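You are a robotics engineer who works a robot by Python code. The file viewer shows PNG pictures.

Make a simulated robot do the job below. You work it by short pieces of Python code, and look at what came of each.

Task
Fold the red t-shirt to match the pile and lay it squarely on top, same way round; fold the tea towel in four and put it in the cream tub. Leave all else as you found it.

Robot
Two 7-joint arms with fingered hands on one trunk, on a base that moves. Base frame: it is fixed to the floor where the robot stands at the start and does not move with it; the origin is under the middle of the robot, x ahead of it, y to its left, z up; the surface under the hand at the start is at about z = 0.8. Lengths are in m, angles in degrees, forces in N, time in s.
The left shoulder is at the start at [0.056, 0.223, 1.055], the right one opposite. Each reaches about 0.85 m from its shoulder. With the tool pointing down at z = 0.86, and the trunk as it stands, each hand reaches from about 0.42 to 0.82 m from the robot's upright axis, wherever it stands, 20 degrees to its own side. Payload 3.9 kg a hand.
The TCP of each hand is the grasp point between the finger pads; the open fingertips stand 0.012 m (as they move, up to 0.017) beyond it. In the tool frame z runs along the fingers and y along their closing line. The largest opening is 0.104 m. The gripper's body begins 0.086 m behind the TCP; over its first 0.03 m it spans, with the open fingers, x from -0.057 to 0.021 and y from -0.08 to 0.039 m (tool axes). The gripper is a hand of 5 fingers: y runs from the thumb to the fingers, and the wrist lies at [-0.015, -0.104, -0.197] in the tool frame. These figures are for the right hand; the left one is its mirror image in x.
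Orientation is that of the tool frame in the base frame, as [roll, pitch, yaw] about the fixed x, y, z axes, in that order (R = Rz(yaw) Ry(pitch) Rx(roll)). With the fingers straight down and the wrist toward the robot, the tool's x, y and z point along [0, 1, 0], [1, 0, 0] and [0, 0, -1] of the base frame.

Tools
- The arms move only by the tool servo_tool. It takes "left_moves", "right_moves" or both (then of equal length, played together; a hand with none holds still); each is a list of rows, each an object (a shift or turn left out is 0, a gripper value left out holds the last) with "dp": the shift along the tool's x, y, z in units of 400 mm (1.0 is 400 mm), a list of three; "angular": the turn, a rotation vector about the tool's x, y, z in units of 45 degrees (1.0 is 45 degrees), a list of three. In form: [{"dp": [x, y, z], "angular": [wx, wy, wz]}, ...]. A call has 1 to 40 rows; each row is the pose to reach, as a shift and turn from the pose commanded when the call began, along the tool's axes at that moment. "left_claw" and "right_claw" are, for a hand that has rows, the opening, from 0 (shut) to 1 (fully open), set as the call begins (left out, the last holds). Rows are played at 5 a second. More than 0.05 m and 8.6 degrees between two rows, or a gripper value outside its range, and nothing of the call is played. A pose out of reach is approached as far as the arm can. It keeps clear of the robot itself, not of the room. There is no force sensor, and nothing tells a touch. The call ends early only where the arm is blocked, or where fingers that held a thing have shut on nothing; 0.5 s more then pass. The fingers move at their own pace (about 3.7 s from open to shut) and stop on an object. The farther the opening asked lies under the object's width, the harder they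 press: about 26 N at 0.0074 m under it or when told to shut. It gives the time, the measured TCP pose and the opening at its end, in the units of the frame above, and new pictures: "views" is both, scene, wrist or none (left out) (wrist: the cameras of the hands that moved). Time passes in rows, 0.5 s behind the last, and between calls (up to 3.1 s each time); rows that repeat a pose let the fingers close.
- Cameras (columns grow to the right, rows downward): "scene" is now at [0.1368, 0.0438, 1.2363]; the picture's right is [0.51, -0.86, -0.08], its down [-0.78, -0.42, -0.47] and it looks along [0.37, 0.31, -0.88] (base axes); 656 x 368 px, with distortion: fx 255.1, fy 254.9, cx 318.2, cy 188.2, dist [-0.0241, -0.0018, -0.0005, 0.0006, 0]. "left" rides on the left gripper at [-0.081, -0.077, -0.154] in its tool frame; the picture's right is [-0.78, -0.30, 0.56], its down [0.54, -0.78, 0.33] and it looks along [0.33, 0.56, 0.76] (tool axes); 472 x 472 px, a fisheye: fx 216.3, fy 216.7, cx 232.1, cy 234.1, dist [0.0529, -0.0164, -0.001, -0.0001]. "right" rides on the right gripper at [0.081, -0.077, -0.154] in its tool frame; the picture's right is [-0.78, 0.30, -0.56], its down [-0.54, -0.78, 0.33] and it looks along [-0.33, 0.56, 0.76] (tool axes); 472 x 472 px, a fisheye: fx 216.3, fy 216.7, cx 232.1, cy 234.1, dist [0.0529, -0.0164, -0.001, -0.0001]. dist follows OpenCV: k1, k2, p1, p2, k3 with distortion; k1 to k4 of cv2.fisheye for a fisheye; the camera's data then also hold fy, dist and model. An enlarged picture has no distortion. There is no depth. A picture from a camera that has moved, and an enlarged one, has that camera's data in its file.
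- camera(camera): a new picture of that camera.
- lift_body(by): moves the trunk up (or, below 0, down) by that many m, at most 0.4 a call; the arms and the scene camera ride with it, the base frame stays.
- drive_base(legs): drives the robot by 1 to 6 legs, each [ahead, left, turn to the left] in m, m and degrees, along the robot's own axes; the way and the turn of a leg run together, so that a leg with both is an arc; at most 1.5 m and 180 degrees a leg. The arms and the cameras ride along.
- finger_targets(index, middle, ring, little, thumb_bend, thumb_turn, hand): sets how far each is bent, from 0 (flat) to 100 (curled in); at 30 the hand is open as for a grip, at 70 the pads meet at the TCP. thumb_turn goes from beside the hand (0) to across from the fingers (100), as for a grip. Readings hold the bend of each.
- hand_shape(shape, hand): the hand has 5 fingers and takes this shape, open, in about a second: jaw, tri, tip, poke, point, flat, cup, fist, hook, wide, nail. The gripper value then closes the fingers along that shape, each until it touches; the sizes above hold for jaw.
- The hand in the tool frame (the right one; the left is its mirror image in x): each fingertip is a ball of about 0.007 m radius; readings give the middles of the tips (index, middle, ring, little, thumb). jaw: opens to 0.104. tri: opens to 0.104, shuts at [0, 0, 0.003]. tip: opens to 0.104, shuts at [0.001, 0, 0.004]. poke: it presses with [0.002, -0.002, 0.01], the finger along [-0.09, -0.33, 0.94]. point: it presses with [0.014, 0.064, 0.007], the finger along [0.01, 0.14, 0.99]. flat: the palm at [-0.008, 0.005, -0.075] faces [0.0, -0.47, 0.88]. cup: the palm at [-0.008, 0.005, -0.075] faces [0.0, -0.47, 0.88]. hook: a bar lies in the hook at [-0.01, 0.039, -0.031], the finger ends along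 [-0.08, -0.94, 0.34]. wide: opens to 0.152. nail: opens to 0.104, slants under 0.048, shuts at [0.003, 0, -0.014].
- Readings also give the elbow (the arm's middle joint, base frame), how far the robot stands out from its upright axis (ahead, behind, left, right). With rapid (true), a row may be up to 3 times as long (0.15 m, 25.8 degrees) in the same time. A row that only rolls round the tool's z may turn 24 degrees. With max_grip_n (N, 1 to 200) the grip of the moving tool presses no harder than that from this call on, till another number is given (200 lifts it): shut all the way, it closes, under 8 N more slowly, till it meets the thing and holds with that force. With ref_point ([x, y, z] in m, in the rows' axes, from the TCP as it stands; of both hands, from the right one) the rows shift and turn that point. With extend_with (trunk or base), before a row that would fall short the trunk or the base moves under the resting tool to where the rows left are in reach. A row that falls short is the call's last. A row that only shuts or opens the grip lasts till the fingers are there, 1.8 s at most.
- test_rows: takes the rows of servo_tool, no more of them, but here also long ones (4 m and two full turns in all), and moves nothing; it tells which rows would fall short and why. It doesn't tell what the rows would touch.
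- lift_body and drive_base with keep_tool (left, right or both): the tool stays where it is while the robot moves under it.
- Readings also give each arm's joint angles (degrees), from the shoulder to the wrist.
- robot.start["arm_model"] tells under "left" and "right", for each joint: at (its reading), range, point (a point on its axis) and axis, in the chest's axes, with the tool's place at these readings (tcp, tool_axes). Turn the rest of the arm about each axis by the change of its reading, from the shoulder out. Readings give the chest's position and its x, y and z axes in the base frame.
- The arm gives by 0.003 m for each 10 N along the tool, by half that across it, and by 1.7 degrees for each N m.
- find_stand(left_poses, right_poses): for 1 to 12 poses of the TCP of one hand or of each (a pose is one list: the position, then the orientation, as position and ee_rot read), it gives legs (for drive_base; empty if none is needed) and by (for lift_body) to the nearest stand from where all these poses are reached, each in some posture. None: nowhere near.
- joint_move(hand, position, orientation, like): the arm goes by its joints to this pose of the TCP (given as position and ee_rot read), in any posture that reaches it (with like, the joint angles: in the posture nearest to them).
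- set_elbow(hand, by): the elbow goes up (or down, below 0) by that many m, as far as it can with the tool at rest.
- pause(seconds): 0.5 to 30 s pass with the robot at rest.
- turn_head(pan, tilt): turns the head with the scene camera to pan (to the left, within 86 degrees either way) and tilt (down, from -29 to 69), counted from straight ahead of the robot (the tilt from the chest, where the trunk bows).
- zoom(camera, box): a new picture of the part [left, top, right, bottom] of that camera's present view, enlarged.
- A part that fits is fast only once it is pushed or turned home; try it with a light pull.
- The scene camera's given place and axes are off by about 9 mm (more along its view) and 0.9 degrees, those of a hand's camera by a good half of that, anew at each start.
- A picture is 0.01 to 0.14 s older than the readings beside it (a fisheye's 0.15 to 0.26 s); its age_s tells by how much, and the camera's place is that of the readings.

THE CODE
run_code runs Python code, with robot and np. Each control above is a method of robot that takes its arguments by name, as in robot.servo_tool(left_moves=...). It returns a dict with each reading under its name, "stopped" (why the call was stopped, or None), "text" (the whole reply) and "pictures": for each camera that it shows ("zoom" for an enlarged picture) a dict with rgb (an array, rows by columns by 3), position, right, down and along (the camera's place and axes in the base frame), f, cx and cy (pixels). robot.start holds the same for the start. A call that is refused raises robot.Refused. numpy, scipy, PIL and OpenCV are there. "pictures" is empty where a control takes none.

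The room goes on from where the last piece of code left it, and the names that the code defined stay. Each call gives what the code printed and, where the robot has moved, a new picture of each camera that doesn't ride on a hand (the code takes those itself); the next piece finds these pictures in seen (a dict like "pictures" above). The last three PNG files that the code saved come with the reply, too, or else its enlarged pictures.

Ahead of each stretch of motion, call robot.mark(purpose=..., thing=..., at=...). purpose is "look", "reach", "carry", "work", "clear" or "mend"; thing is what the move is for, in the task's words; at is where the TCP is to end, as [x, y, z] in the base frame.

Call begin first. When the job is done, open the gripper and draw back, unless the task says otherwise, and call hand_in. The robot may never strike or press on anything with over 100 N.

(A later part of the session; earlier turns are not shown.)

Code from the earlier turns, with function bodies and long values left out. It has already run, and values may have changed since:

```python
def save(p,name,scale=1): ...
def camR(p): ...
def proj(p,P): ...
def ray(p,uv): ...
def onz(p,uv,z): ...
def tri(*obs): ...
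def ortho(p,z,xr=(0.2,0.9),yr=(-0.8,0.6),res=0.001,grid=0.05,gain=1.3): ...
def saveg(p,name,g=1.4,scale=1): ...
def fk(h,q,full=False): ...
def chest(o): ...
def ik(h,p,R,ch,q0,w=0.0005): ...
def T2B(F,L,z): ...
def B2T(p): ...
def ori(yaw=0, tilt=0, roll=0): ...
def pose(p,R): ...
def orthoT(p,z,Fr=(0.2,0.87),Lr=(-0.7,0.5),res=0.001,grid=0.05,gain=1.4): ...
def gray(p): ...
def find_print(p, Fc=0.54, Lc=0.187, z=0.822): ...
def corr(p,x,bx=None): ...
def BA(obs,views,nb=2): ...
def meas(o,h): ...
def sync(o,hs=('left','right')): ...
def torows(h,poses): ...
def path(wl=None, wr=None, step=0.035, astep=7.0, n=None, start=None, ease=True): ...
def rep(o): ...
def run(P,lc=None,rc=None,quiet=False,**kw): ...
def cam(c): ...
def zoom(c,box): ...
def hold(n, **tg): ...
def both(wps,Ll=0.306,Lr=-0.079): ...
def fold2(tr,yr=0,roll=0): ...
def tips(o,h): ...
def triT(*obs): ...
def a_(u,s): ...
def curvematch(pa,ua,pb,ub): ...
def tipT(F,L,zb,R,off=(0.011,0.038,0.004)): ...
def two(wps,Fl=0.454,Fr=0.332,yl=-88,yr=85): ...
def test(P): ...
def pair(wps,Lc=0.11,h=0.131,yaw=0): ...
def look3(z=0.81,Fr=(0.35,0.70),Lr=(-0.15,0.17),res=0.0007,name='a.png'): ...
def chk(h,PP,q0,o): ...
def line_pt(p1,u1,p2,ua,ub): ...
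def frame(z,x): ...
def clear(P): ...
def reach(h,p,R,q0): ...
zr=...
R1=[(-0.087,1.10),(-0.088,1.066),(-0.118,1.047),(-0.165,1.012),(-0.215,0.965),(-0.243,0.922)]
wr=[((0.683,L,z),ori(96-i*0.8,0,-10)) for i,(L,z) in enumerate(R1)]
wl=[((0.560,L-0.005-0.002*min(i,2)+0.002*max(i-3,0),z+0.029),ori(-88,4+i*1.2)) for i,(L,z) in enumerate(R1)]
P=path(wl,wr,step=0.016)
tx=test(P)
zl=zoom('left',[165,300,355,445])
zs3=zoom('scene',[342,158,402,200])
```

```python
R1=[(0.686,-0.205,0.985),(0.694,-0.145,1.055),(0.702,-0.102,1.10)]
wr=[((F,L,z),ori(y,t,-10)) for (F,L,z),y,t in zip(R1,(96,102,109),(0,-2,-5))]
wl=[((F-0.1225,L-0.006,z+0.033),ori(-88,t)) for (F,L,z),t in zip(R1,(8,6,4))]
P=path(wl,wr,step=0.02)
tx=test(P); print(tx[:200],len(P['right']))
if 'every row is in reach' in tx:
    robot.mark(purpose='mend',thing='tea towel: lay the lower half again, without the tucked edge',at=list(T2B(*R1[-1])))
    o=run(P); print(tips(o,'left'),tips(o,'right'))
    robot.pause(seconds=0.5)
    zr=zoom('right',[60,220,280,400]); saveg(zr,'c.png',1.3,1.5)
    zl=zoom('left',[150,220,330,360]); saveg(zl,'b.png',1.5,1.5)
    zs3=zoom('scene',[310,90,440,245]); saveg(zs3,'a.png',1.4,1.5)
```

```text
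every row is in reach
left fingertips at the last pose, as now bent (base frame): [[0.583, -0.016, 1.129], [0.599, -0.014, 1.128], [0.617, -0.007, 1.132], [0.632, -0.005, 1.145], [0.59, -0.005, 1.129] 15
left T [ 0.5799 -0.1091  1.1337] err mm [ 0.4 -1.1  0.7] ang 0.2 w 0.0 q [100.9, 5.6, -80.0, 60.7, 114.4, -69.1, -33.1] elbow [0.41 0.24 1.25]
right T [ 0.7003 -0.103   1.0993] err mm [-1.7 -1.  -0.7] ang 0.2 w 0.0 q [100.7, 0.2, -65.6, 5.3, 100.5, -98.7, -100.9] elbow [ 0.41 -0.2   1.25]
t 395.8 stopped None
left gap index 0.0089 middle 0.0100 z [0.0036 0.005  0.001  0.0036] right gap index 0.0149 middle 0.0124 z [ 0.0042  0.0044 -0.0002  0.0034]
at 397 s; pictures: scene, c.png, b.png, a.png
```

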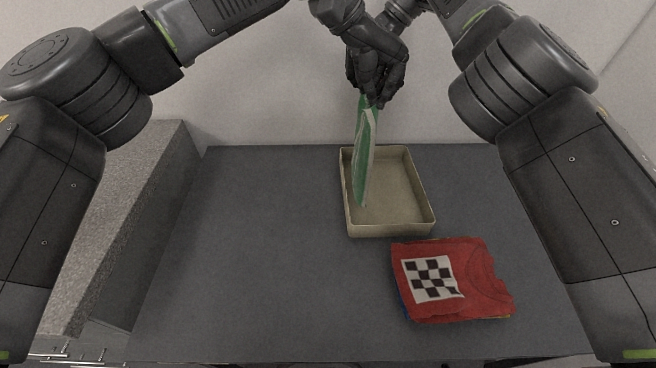

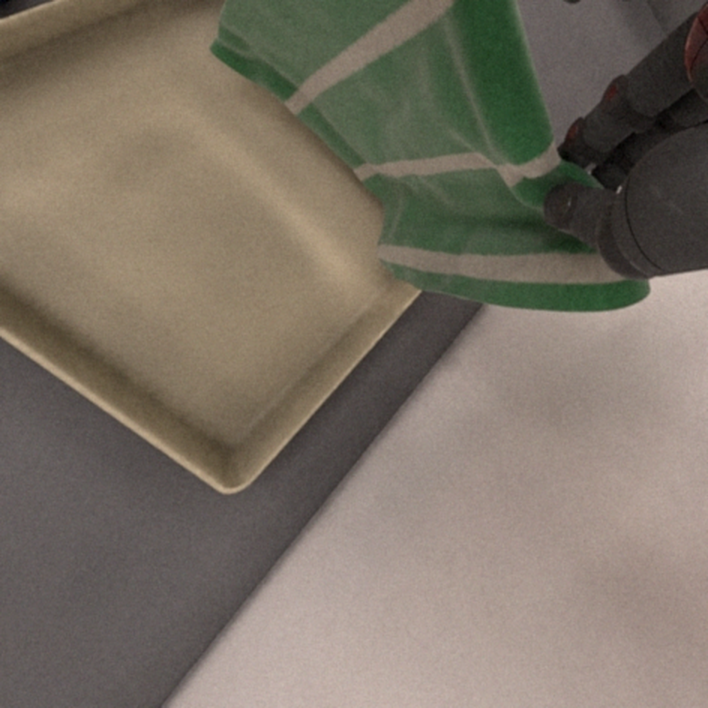

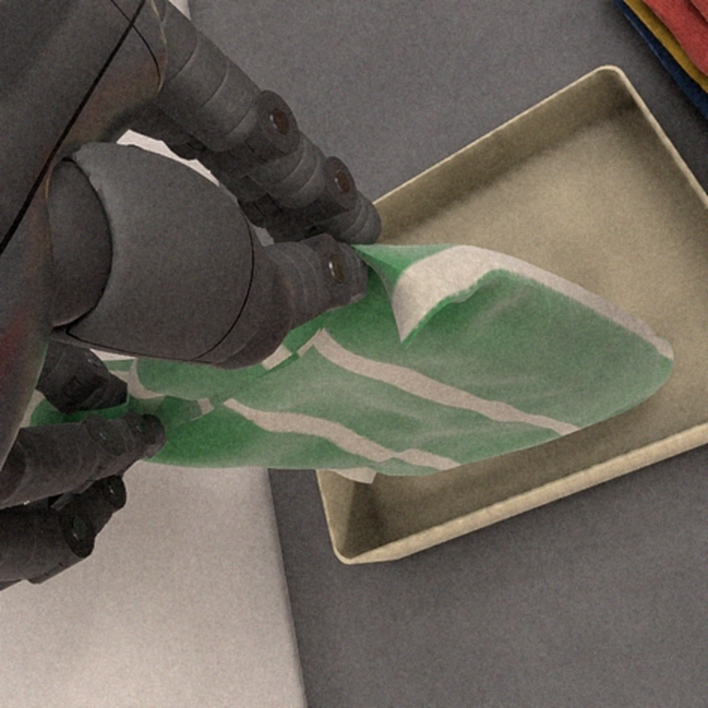

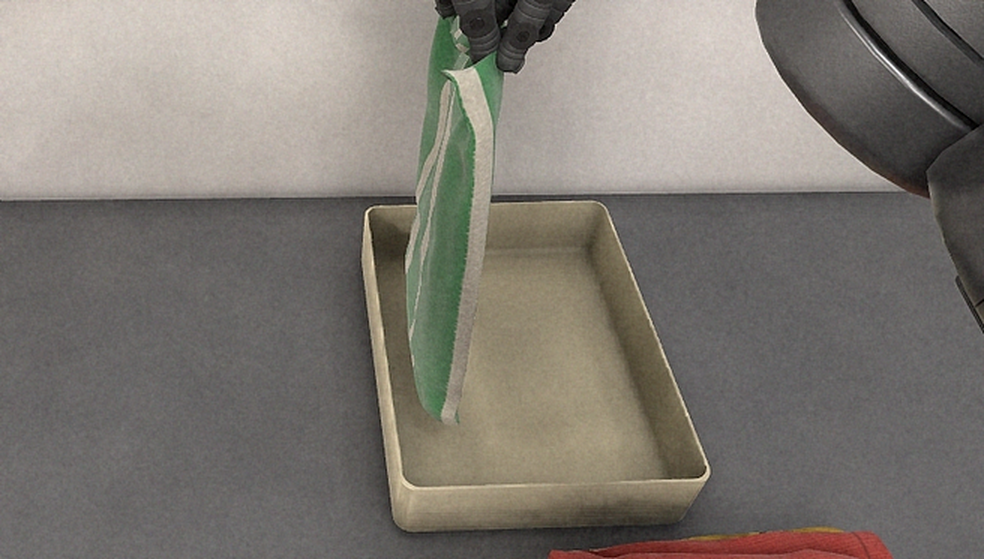

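```python
print('near corner',triT((zs3,a_((457,422),1.5)),(zr,a_((212,50),1.5))))
for z in (0.835,0.85):
    print([B2T(onz(zr,a_(u,1.5),z)).round(3) for u in [(212,50),(292,108),(360,173),(383,210),(379,250),(392,275)]])
    print([B2T(onz(zl,a_((u),1.5),z)).round(3) for u in [(672,360),(570,432),(448,468),(372,483)]])
R1=[(0.701,-0.092,1.066),(0.688,-0.106,1.050),(0.675,-0.132,1.035),(0.672,-0.172,1.005),(0.672,-0.217,0.963),(0.674,-0.243,0.922)]
ys=(109,109,109,107,104,100)
wr=[((F,L,z),ori(y,-5,-11)) for (F,L,z),y in zip(R1,ys)]
wl=[((F-0.1225,L-0.006-0.002*min(i,2)+0.002*max(i-3,0),z+0.033-0.001*i),ori(-88,4+i*1.2)) for i,(F,L,z) in enumerate(R1)]
P=path(wl,wr,step=0.012)
tx=test(P); print(tx[:300],len(P['right']))
```

```text
near corner (array([ 0.552, -0.122,  0.856]), array([0.001, 0.001]))
[array([ 0.548, -0.12 ,  0.835]), array([ 0.611, -0.106,  0.835]), array([ 0.683, -0.1  ,  0.835]), array([ 0.719, -0.105,  0.835]), array([ 0.742, -0.127,  0.835]), array([ 0.765, -0.133,  0.835])]
[array([ 0.555, -0.117,  0.835]), array([ 0.624, -0.102,  0.835]), array([ 0.704, -0.108,  0.835]), array([ 0.759, -0.117,  0.835])]
[array([ 0.551, -0.122,  0.85 ]), array([ 0.611, -0.109,  0.85 ]), array([ 0.68 , -0.103,  0.85 ]), array([ 0.715, -0.109,  0.85 ]), array([ 0.737, -0.13 ,  0.85 ]), array([ 0.76 , -0.135,  0.85 ])]
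[array([ 0.553, -0.114,  0.85 ]), array([ 0.619, -0.1  ,  0.85 ]), array([ 0.697, -0.105,  0.85 ]), array([ 0.75 , -0.114,  0.85 ])]
every row is in reach
left fingertips at the last pose, as now bent (base frame): [[0.579, -0.159, 0.946], [0.595, -0.158, 0.945], [0.613, -0.15, 0.949], [0.627, -0.147, 0.962], [0.586, -0.149, 0.945]]
right fingertips at the last pose, as now bent (base frame): [[0.7, -0.127, 0.916], [0.716, -0.124 26
at 397 s; pictures: scene
```

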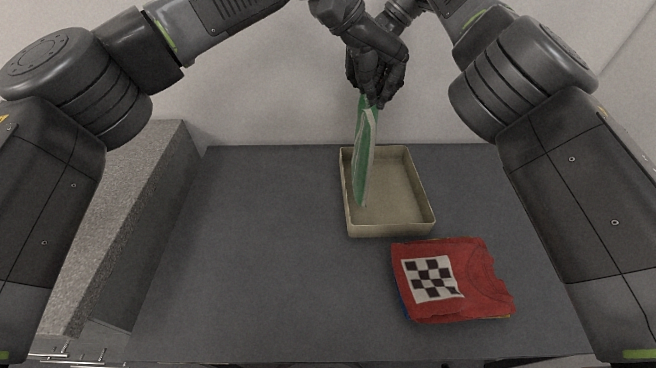

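```python
robot.mark(purpose='work',thing='tea towel: second fold, into the cream tub',at=list(T2B(0.674,-0.174,0.829)))
o=run(P); print(tips(o,'left'),tips(o,'right'))
zl=zoom('left',[165,300,355,445]); saveg(zl,'b.png',1.5,1.5)
zs3=zoom('scene',[325,130,450,245]); saveg(zs3,'c.png',1.4,1.5)
ps,pl,pr=look3(z=0.812,Fr=(0.47,0.81),Lr=(-0.31,-0.04),res=0.0006)
```

```text
left T [ 0.5517 -0.2497  0.9503] err mm [ 0.2 -0.7  0.3] ang 0.4 w 0.0 q [81.8, -11.5, -86.6, 50.1, 105.4, -47.4, -37.5] elbow [0.4  0.14 1.14]
right T [ 0.6736 -0.2436  0.9213] err mm [-0.4 -0.6 -0.7] ang 0.4 w 0.0 q [74.4, 32.3, -63.0, 48.2, 99.6, -82.0, -93.0] elbow [ 0.36 -0.38  1.12]
t 402.6 stopped None
left gap index 0.0089 middle 0.0100 z [0.0036 0.005  0.001  0.0036] right gap index 0.0152 middle 0.0124 z [ 0.0041  0.0044 -0.0002  0.0034]
at 403 s; pictures: scene, b.png, c.png, a.png
```

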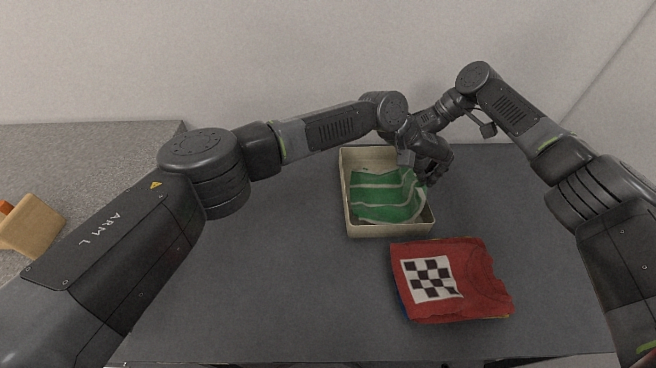

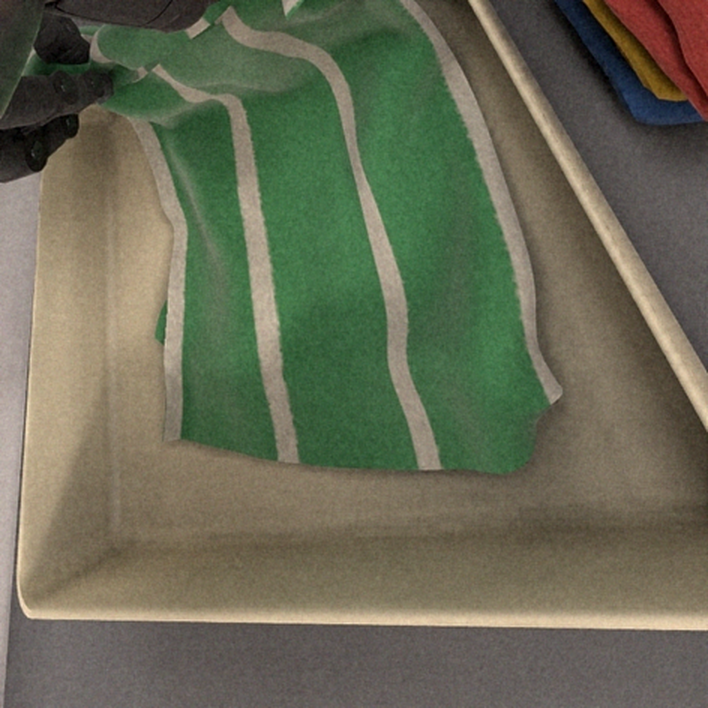

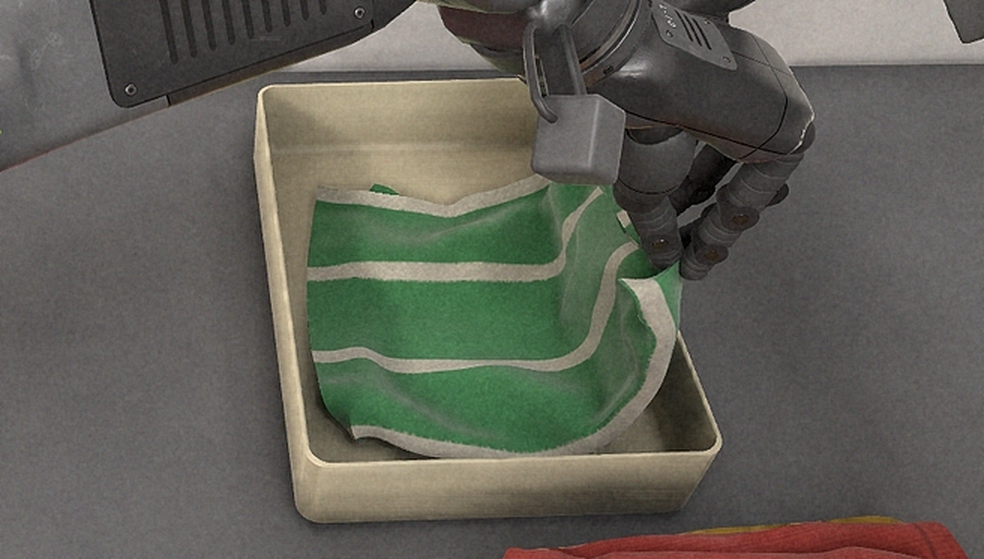

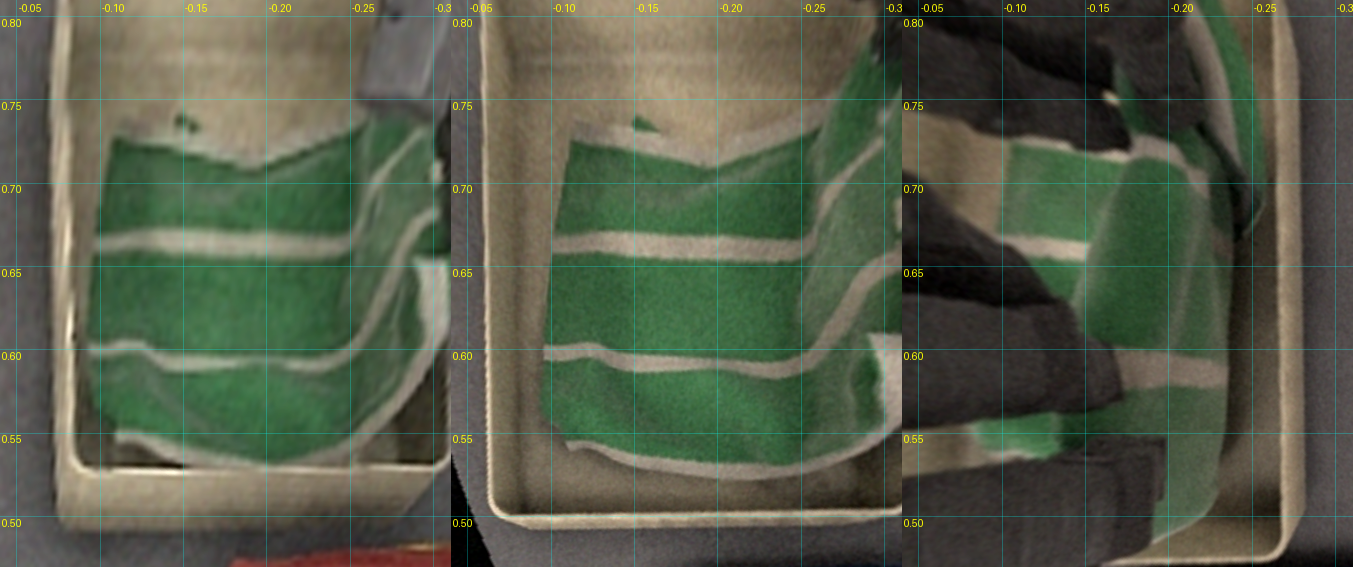

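```python
R1=[(0.678,-0.19,1.02),(0.682,-0.115,1.125),(0.683,-0.045,1.132),(0.683,-0.032,1.085),(0.683,-0.06,1.066),(0.683,-0.14,1.042),(0.683,-0.20,1.0),(0.683,-0.226,0.962)]
ys=(102,106,108,108,108,108,106,103)
dl=(-0.008,-0.006,-0.006,-0.006,-0.006,-0.012,-0.014,-0.012); dz=(0.03,0.031,0.031,0.031,0.031,0.028,0.026,0.027)
tl=(8,5,3,3,3,6,8,10)
wr=[((F,L,z),ori(y,-4,-11)) for (F,L,z),y in zip(R1,ys)]
wl=[((F-0.1225,L+a,z+b),ori(-88,t)) for (F,L,z),a,b,t in zip(R1,dl,dz,tl)]
P=path(wl,wr,step=0.018)
tx=test(P); print(tx[:100],len(P['right']))
if 'every row is in reach' in tx:
    robot.mark(purpose='mend',thing='tea towel: draw the lower half in over the rim',at=list(T2B(*R1[-1])))
    o=run(P); print(tips(o,'left'),tips(o,'right'))
    zl=zoom('left',[165,290,355,445]); saveg(zl,'b.png',1.5,1.5)
    zs3=zoom('scene',[325,130,450,245]); saveg(zs3,'c.png',1.4,1.5)
    ps,pl,pr=look3(z=0.812,Fr=(0.47,0.81),Lr=(-0.31,-0.04),res=0.0006)
```

```text
every row is in reach
left fingertips at the last pose, as now bent (base frame): [[0.586, -0.147, 0 40
left T [ 0.56   -0.239   0.9885] err mm [-0.5 -1.  -0.5] ang 0.2 w 0.0 q [85.1, -9.9, -83.7, 51.3, 106.2, -51.1, -36.3] elbow [0.4  0.15 1.16]
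right T [ 0.6828 -0.2266  0.9605] err mm [-0.2 -0.6 -1.5] ang 0.4 w 0.0 q [78.5, 28.4, -60.5, 43.5, 98.8, -87.6, -94.3] elbow [ 0.38 -0.36  1.14]
t 411.0 stopped None
left gap index 0.0089 middle 0.0100 z [0.0036 0.005  0.001  0.0036] right gap index 0.0152 middle 0.0124 z [ 0.0041  0.0044 -0.0002  0.0034]
at 412 s; pictures: scene, b.png, c.png, a.png
```

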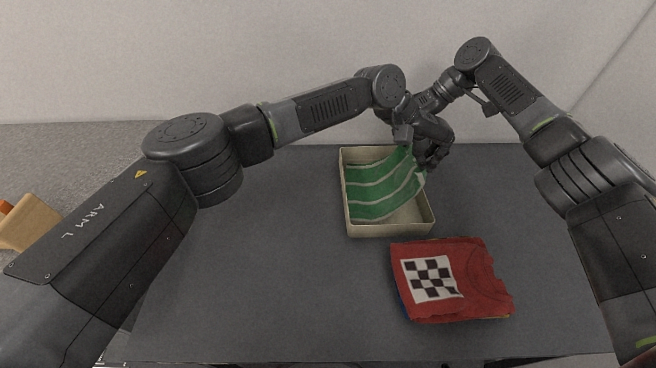

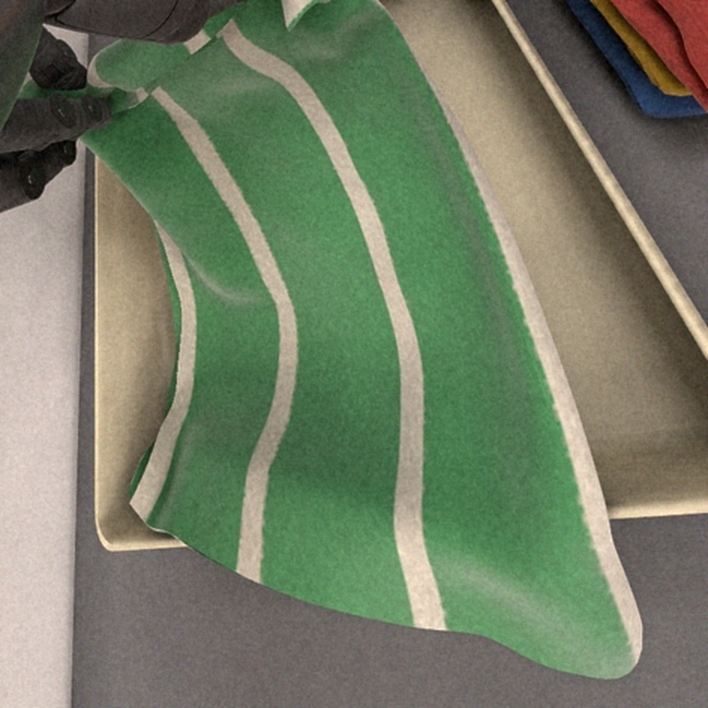

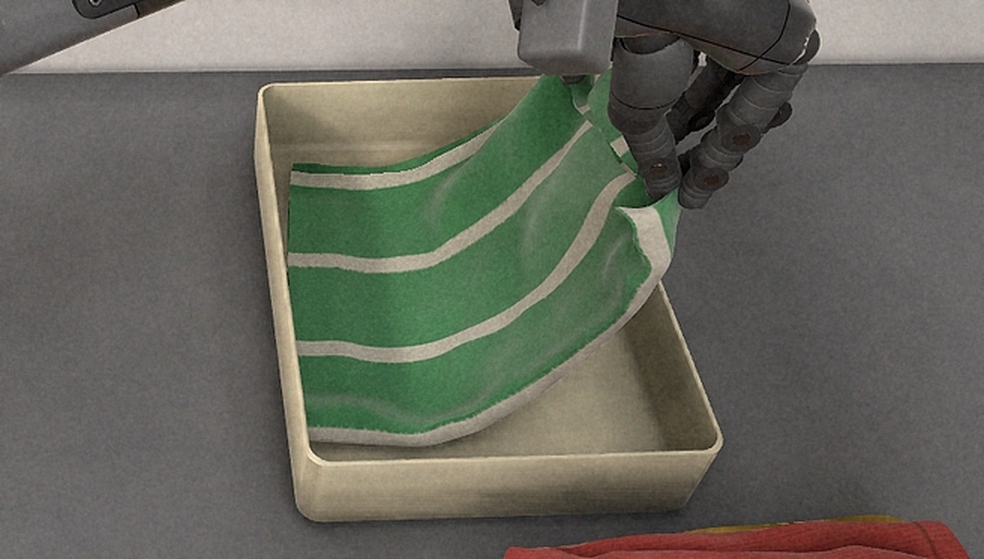

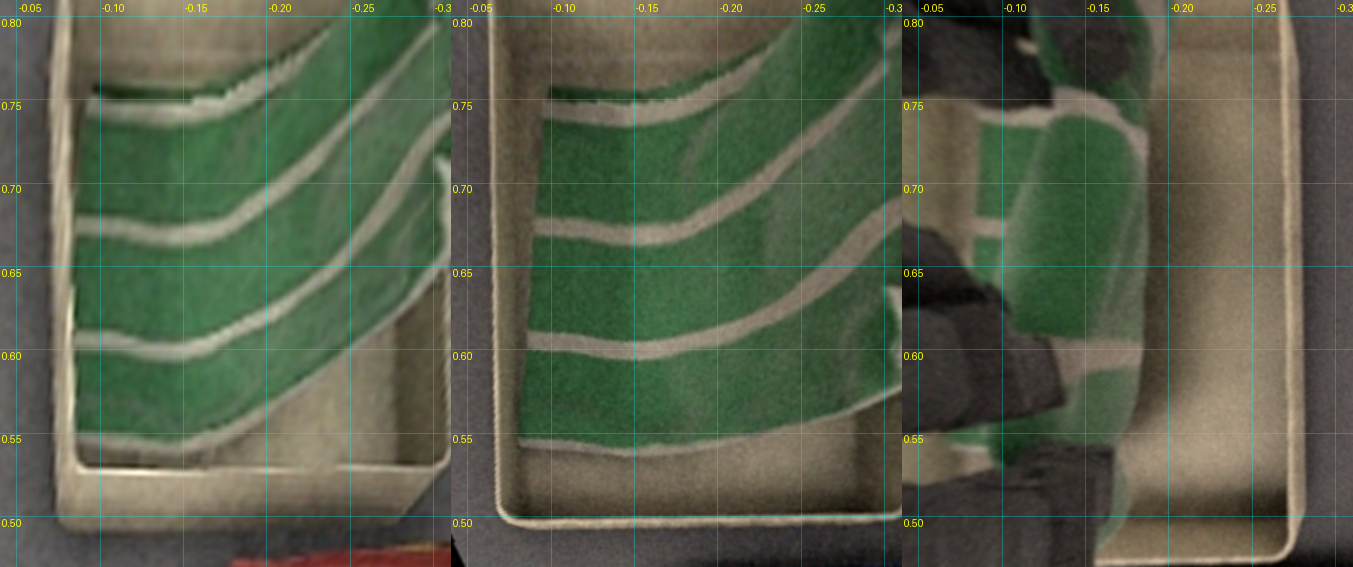

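```python
wr=[((0.683,-0.243,0.958),ori(102,-4,-11)),((0.682,-0.247,0.935),ori(101,-4,-11)),((0.682,-0.245,0.912),ori(100,-4,-11))]
wl=[((0.560,-0.264,0.985),ori(-88,11)),((0.559,-0.262,0.962),ori(-88,11)),((0.559,-0.250,0.941),ori(-88,10))]
P=path(wl,wr,step=0.012)
tx=test(P); print(tx[:100],len(P['right']))
if 'every row is in reach' in tx:
    robot.mark(purpose='work',thing='tea towel: second fold, into the cream tub',at=list(T2B(0.682,-0.174,0.829)))
    o=run(P); print(tips(o,'left'),tips(o,'right'))
    ps,pl,pr=look3(z=0.810,Fr=(0.47,0.81),Lr=(-0.31,-0.04),res=0.0006)
    zl=zoom('left',[165,290,355,445]); saveg(zl,'b.png',1.5,1.5)
    zs3=zoom('scene',[325,130,450,245]); saveg(zs3,'c.png',1.4,1.5)
```

```text
every row is in reach
left fingertips at the last pose, as now bent (base frame): [[0.586, -0.159, 0 9
left T [ 0.5593 -0.2512  0.9405] err mm [ 0.3 -1.2 -0.5] ang 0.2 w 0.0 q [80.3, -12.9, -85.4, 46.1, 106.1, -47.9, -41.1] elbow [0.39 0.14 1.14]
right T [ 0.6808 -0.2458  0.911 ] err mm [-1.2 -0.8 -1. ] ang 0.3 w 0.0 q [74.5, 29.8, -62.4, 41.8, 100.1, -82.6, -96.9] elbow [ 0.37 -0.36  1.12]
t 413.9 stopped None
left gap index 0.0089 middle 0.0100 z [0.0036 0.005  0.001  0.0036] right gap index 0.0152 middle 0.0124 z [ 0.0041  0.0044 -0.0002  0.0034]
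at 414 s; pictures: scene, a.png, b.png, c.png
```

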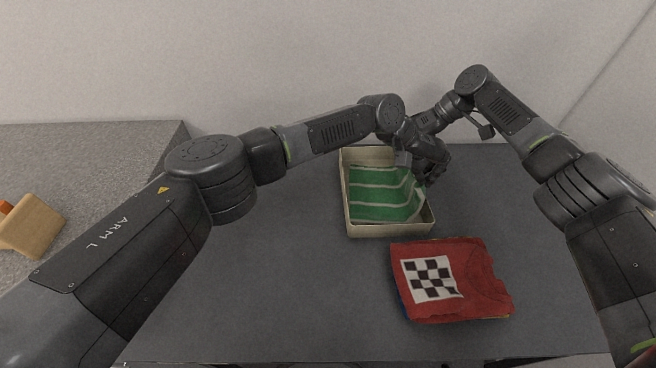

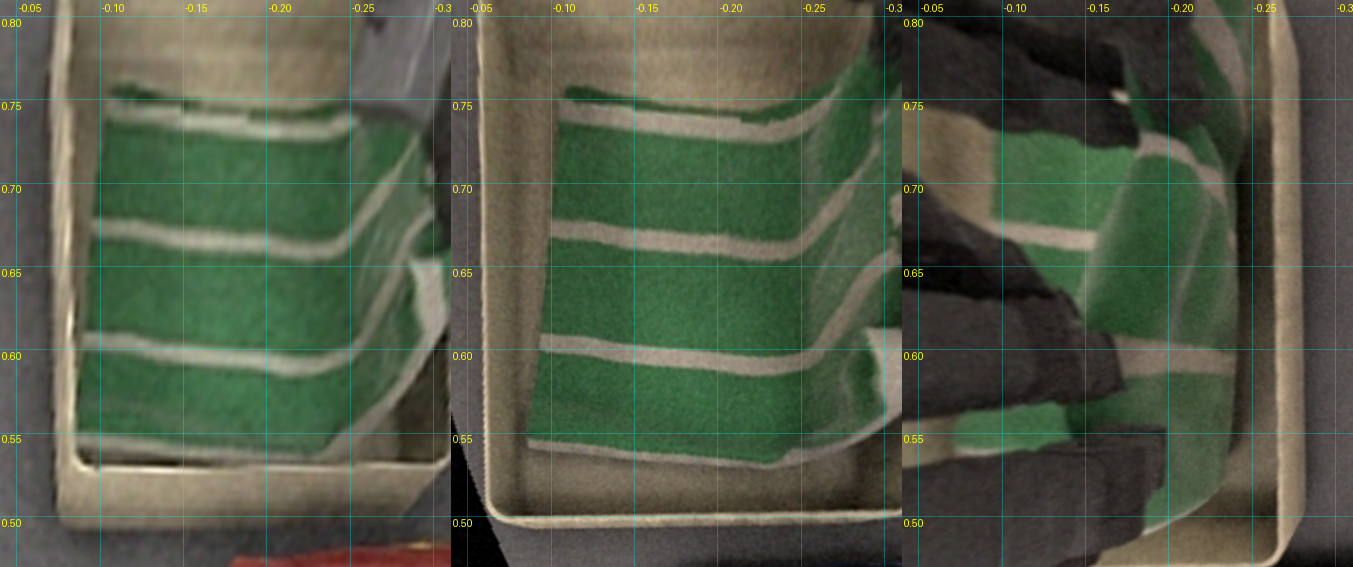

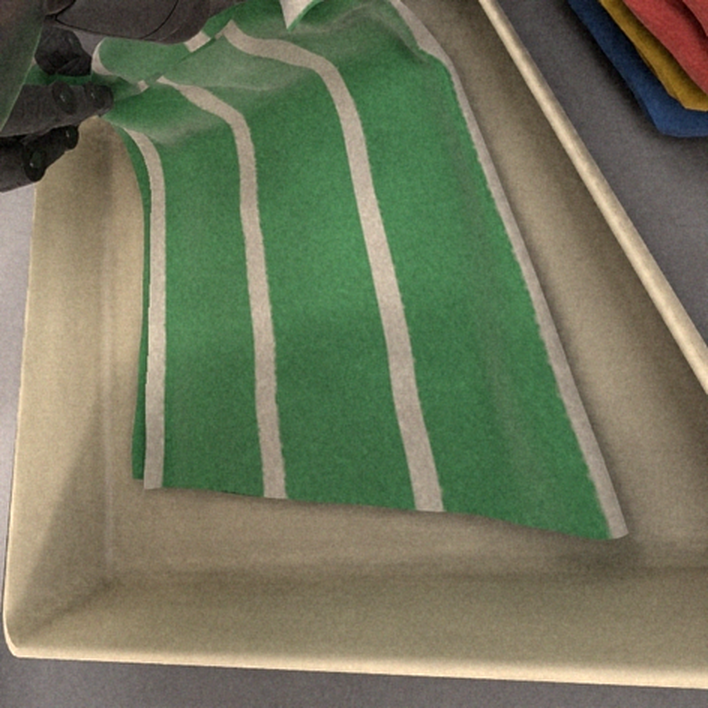

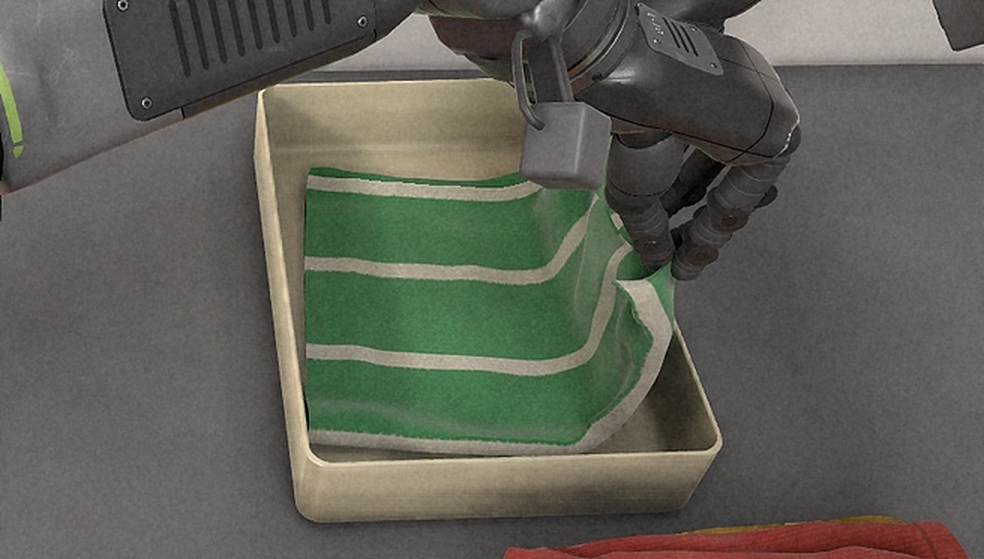

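```python
wr=[((0.683,-0.228,0.886),ori(98,-3,-11)),((0.686,-0.195,0.860),ori(95,-2,-11)),((0.689,-0.167,0.833),ori(92,0,-11))]
wl=[((0.561,-0.214,0.912),ori(-89,6)),((0.565,-0.165,0.873),ori(-91,0)),((0.568,-0.130,0.835),ori(-93,-7))]
P=path(wl,wr,step=0.014)
tx=test(P); print(tx[:500],len(P['right']))
if 'every row is in reach' in tx:
    o=run(P); print(tips(o,'left'),tips(o,'right'))
    ps,pl,pr=look3(z=0.814,Fr=(0.47,0.81),Lr=(-0.31,-0.04),res=0.0006)
    zr=zoom('right',[90,200,310,420]); saveg(zr,'b.png',1.3,1.5)
    zs3=zoom('scene',[325,130,450,245]); saveg(zs3,'c.png',1.4,1.5)
```

```text
every row is in reach
left fingertips at the last pose, as now bent (base frame): [[0.575, -0.037, 0.831], [0.591, -0.037, 0.829], [0.61, -0.032, 0.834], [0.625, -0.034, 0.847], [0.583, -0.028, 0.833]]
right fingertips at the last pose, as now bent (base frame): [[0.701, -0.048, 0.827], [0.719, -0.048, 0.831], [0.734, -0.047, 0.838], [0.746, -0.042, 0.852], [0.709, -0.063, 0.829]] 15
left T [ 0.5682 -0.1311  0.8351] err mm [ 0.2 -1.1  0.1] ang 0.2 w 0.0 q [76.4, -5.6, -93.5, 47.7, 101.9, -56.1, -47.1] elbow [0.4  0.18 1.11]
right T [ 0.6883 -0.1673  0.8321] err mm [-0.7 -0.3 -0.9] ang 0.2 w 0.0 q [66.7, 21.9, -60.9, 39.4, 97.6, -69.5, -91.5] elbow [ 0.37 -0.32  1.07]
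t 417.4 stopped None
left gap index 0.0089 middle 0.0116 z [0.0036 0.0057 0.001  0.0036] right gap index 0.0161 middle 0.0124 z [ 0.0053  0.0044 -0.0002  0.0034]
at 417 s; pictures: scene, a.png, b.png, c.png
```

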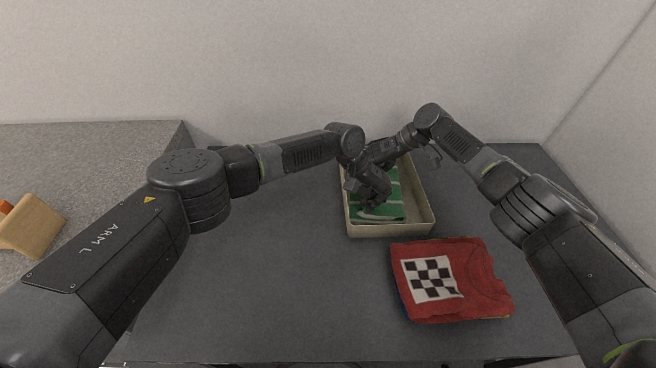

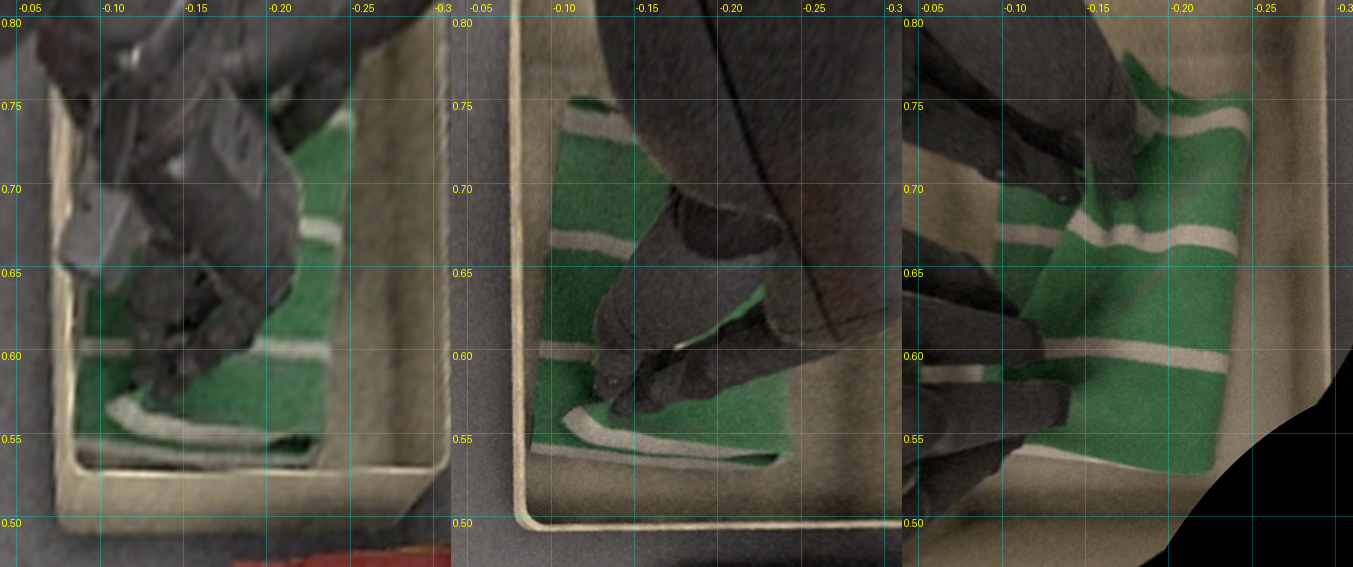

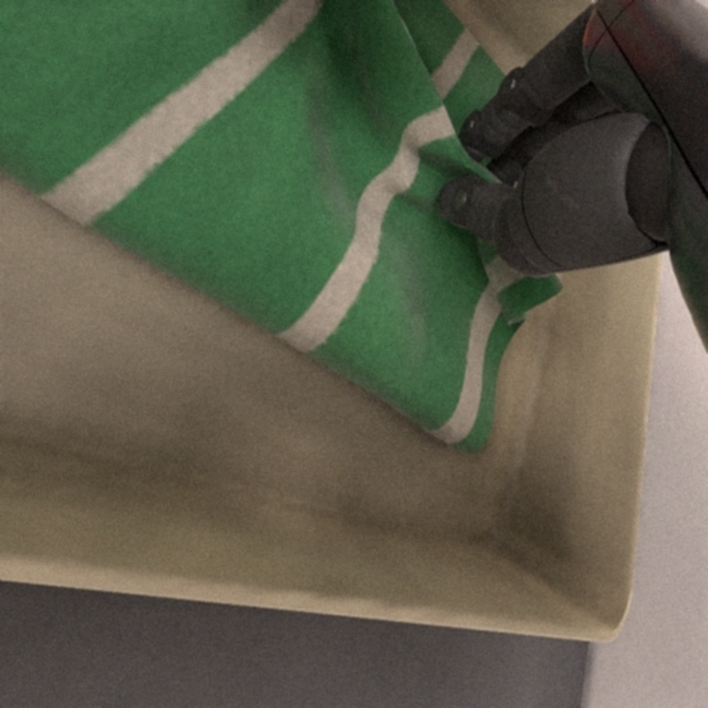

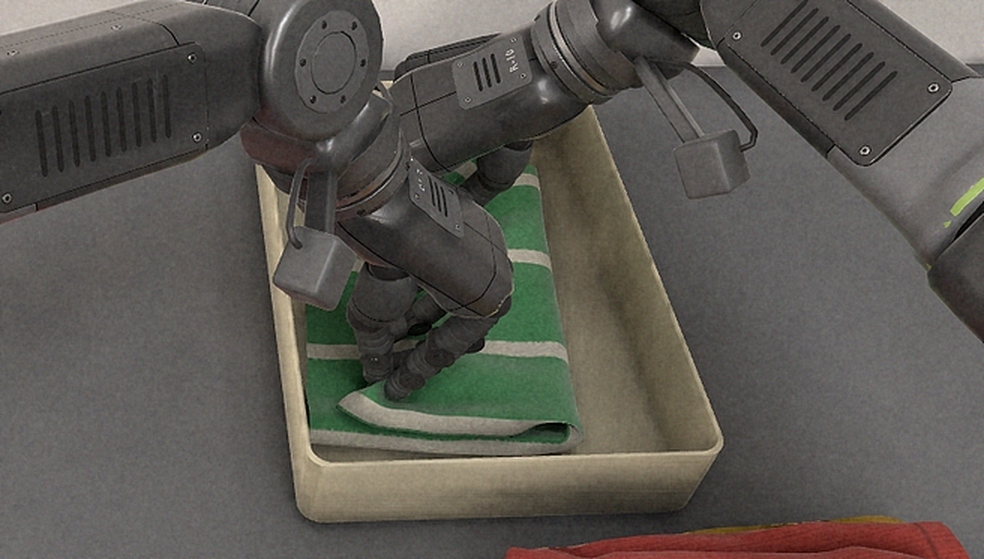

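```python
wr=[((0.690,-0.152,0.831),ori(90,2,-11))]
wl=[((0.567,-0.126,0.833),ori(-93,-8))]
P=path(wl,wr,n=8,ease=False)
tx=test(P); print(tx[:30],len(P['right']))
if 'every row is in reach' in tx:
    robot.mark(purpose='clear',thing='tea towel: let go in the cream tub',at=list(T2B(0.690,-0.15,0.875)))
    o=run(P,lc=0.25,rc=0.45,quiet=True); print(tips(o,'left'),tips(o,'right'))
    o=run(path([((0.565,-0.124,0.885),ori(-93,-6))],[((0.689,-0.146,0.875),ori(90,2,-11))],step=0.015))
    ps,pl,pr=look3(z=0.814,Fr=(0.47,0.81),Lr=(-0.31,-0.04),res=0.0006)
    zr=zoom('right',[70,170,290,390]); saveg(zr,'b.png',1.3,1.5)
    zl=zoom('left',[150,200,350,400]); saveg(zl,'c.png',1.5,1.5)
```

```text
every row is in reach
left fin 8
left gap index 0.0408 middle 0.0410 z [0.0043 0.0039 0.0003 0.0035] right gap index 0.0624 middle 0.0619 z [0.0047 0.0037 0.0001 0.0028]
left T [ 0.5646 -0.1246  0.8853] err mm [-0.4 -0.6  0.3] ang 0.3 w 0.0274 q [81.8, -1.5, -93.3, 55.9, 103.9, -57.7, -42.3] elbow [0.41 0.2  1.14]
right T [ 0.6886 -0.1465  0.8741] err mm [-0.4 -0.5 -0.9] ang 0.4 w 0.0468 q [69.1, 24.0, -62.4, 46.5, 99.6, -69.3, -83.6] elbow [ 0.37 -0.33  1.09]
t 420.8 stopped None
at 421 s; pictures: scene, a.png, b.png, c.png
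```

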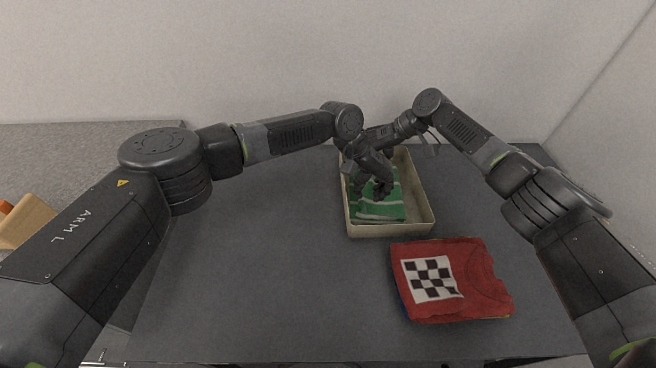

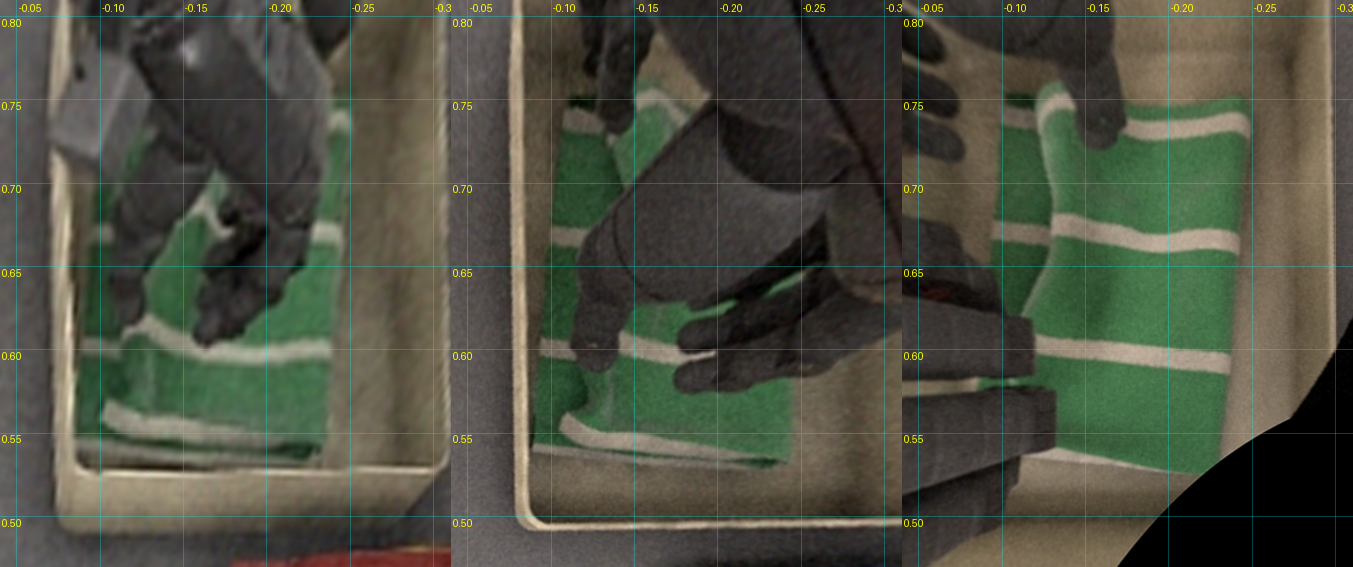

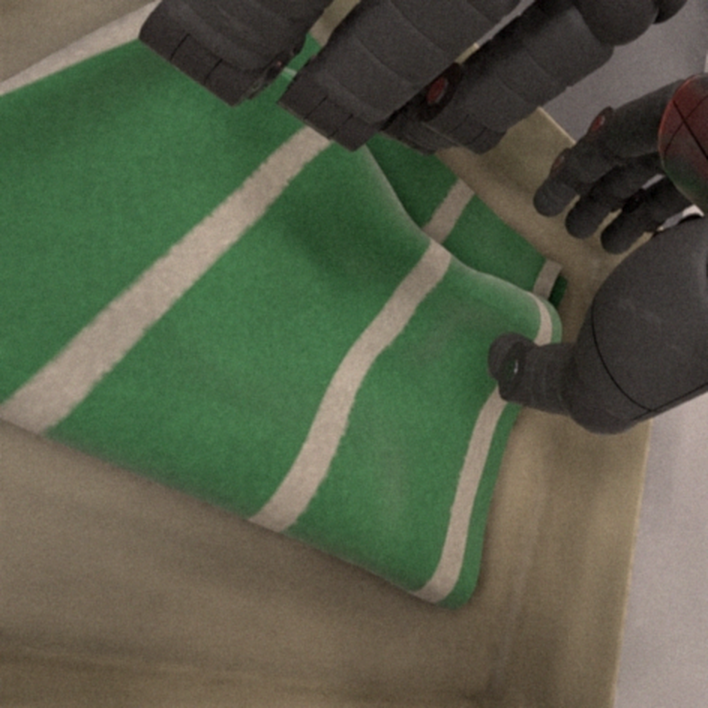

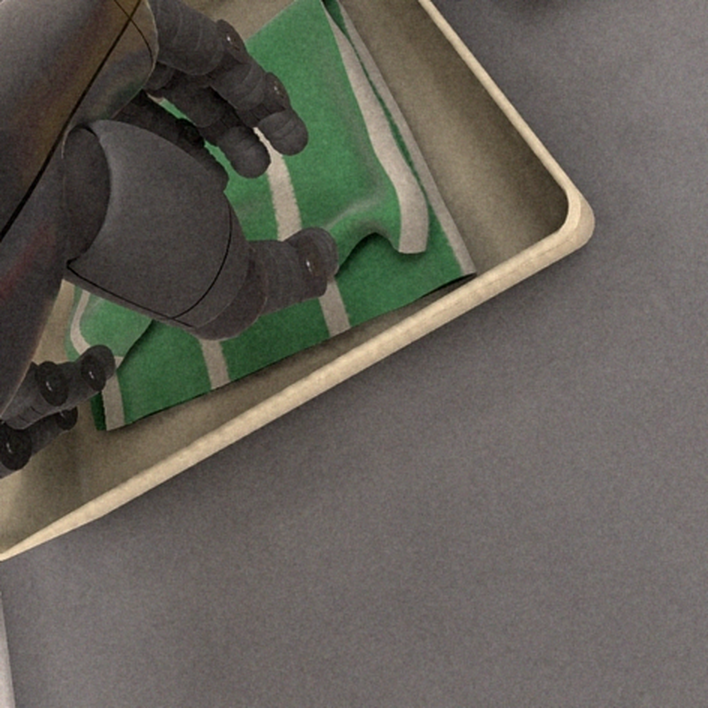

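```python
P=path([((0.555,-0.09,0.925),ori(-88,-2)),((0.53,0.03,0.945),ori(-70,5))],None,step=0.03)
tx=test(P); print(tx[:30])
robot.mark(purpose='clear',thing='tea towel: left hand draws back',at=list(T2B(0.53,0.03,0.945)))
o=run(P)
ps,pl,pr=look3(z=0.814,Fr=(0.47,0.81),Lr=(-0.31,-0.04),res=0.0006)
zs3=zoom('scene',[335,145,425,235]); saveg(zs3,'b.png',1.4,1.5)
zr=zoom('right',[100,160,290,350]); saveg(zr,'c.png',1.3,1.5)
```

```text
every row is in reach
left fin
left T [0.5299 0.029  0.9453] err mm [-0.1 -1.   0.3] ang 0.3 w 0.0274 q [87.3, 37.1, -95.3, 101.8, 90.4, -41.5, -7.6] elbow [0.36 0.41 1.17]
right T [ 0.6883 -0.1454  0.8742] err mm [-0.7  0.6 -0.8] ang 0.4 w 0.0468 q [69.1, 24.0, -62.4, 46.4, 99.6, -69.3, -83.7] elbow [ 0.37 -0.33  1.09]
t 423.7 stopped None
at 424 s; pictures: scene, a.png, b.png, c.png
```

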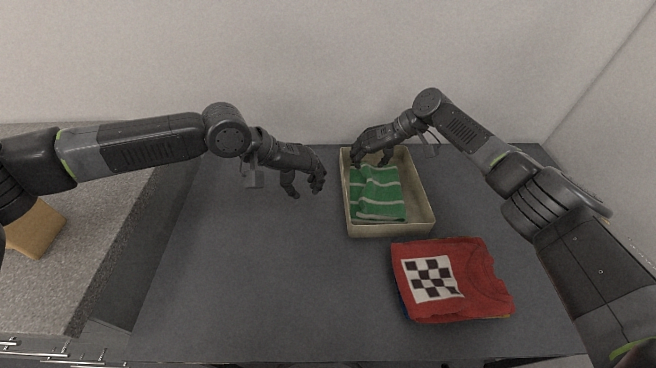

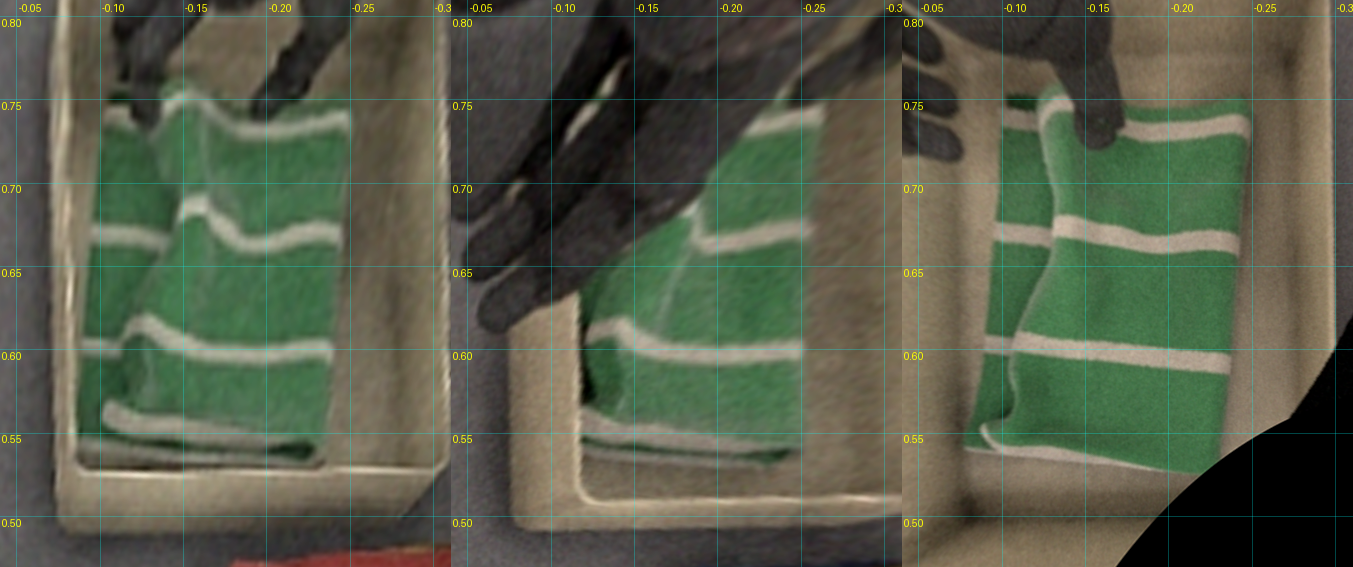

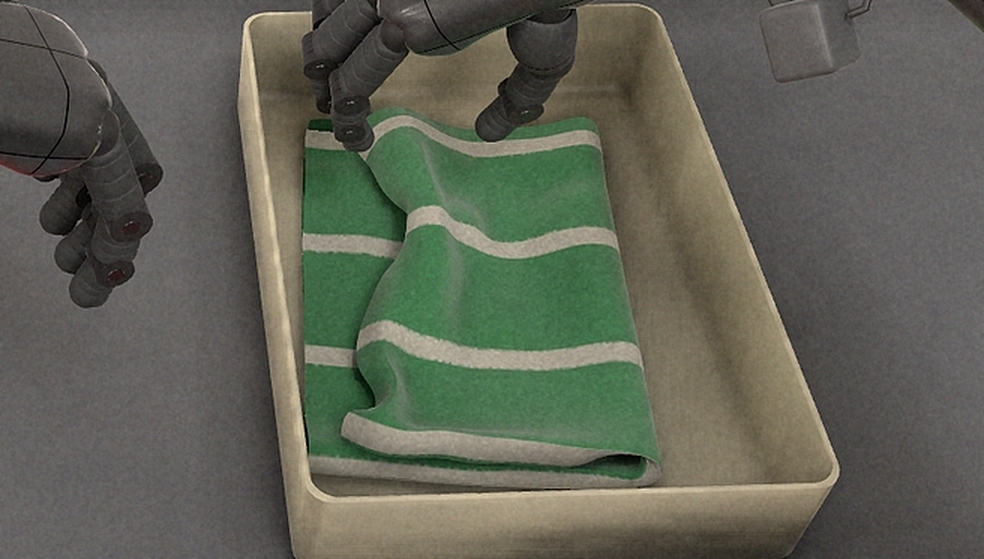

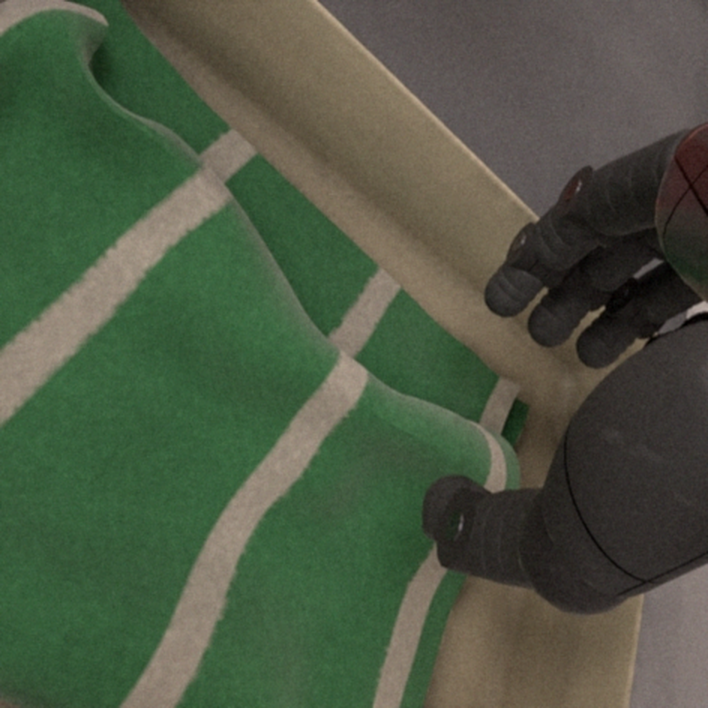

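```python
print('s1 crest',triT((zs3,a_((398,121),1.5)),(zr,a_((494,445),1.5))))
print('s2 crest',triT((zs3,a_((425,214),1.5)),(zr,a_((347,366),1.5))))
print('s3 crest',triT((zs3,a_((378,331),1.5)),(zr,a_((212,182),1.5))))
print('near corner',triT((zs3,a_((348,415),1.5)),(zr,a_((105,22),1.5))))
print('s2 flat',triT((zs3,a_((510,250),1.5)),(zr,a_((215,545),1.5))))
print('bottom s2 edge',triT((zs3,a_((303,241),1.5)),(zr,a_((390,278),1.5))))
pl=cam('left'); uv=proj(pl,T2B(0.66,-0.13,0.83)); print(uv)
zl=zoom('left',[uv[0]-60,uv[1]-60,uv[0]+60,uv[1]+60]); saveg(zl,'b.png',1.5,1.5)
zs4=zoom('scene',[347,158,392,195]); saveg(zs4,'a.png',1.4,1.5)
```

```text
s1 crest (array([ 0.716, -0.143,  0.848]), array([0.0004, 0.0004]))
s2 crest (array([ 0.659, -0.148,  0.844]), array([0.0002, 0.0002]))
s3 crest (array([ 0.603, -0.12 ,  0.83 ]), array([0.0011, 0.0011]))
near corner (array([ 0.557, -0.101,  0.831]), array([0.0013, 0.0013]))
s2 flat (array([ 0.664, -0.196,  0.809]), array([0.0014, 0.0014]))
bottom s2 edge (array([ 0.672, -0.096,  0.813]), array([0.0009, 0.0009]))
[216.45954609 218.20267133]
at 424 s; pictures: b.png, a.png
```

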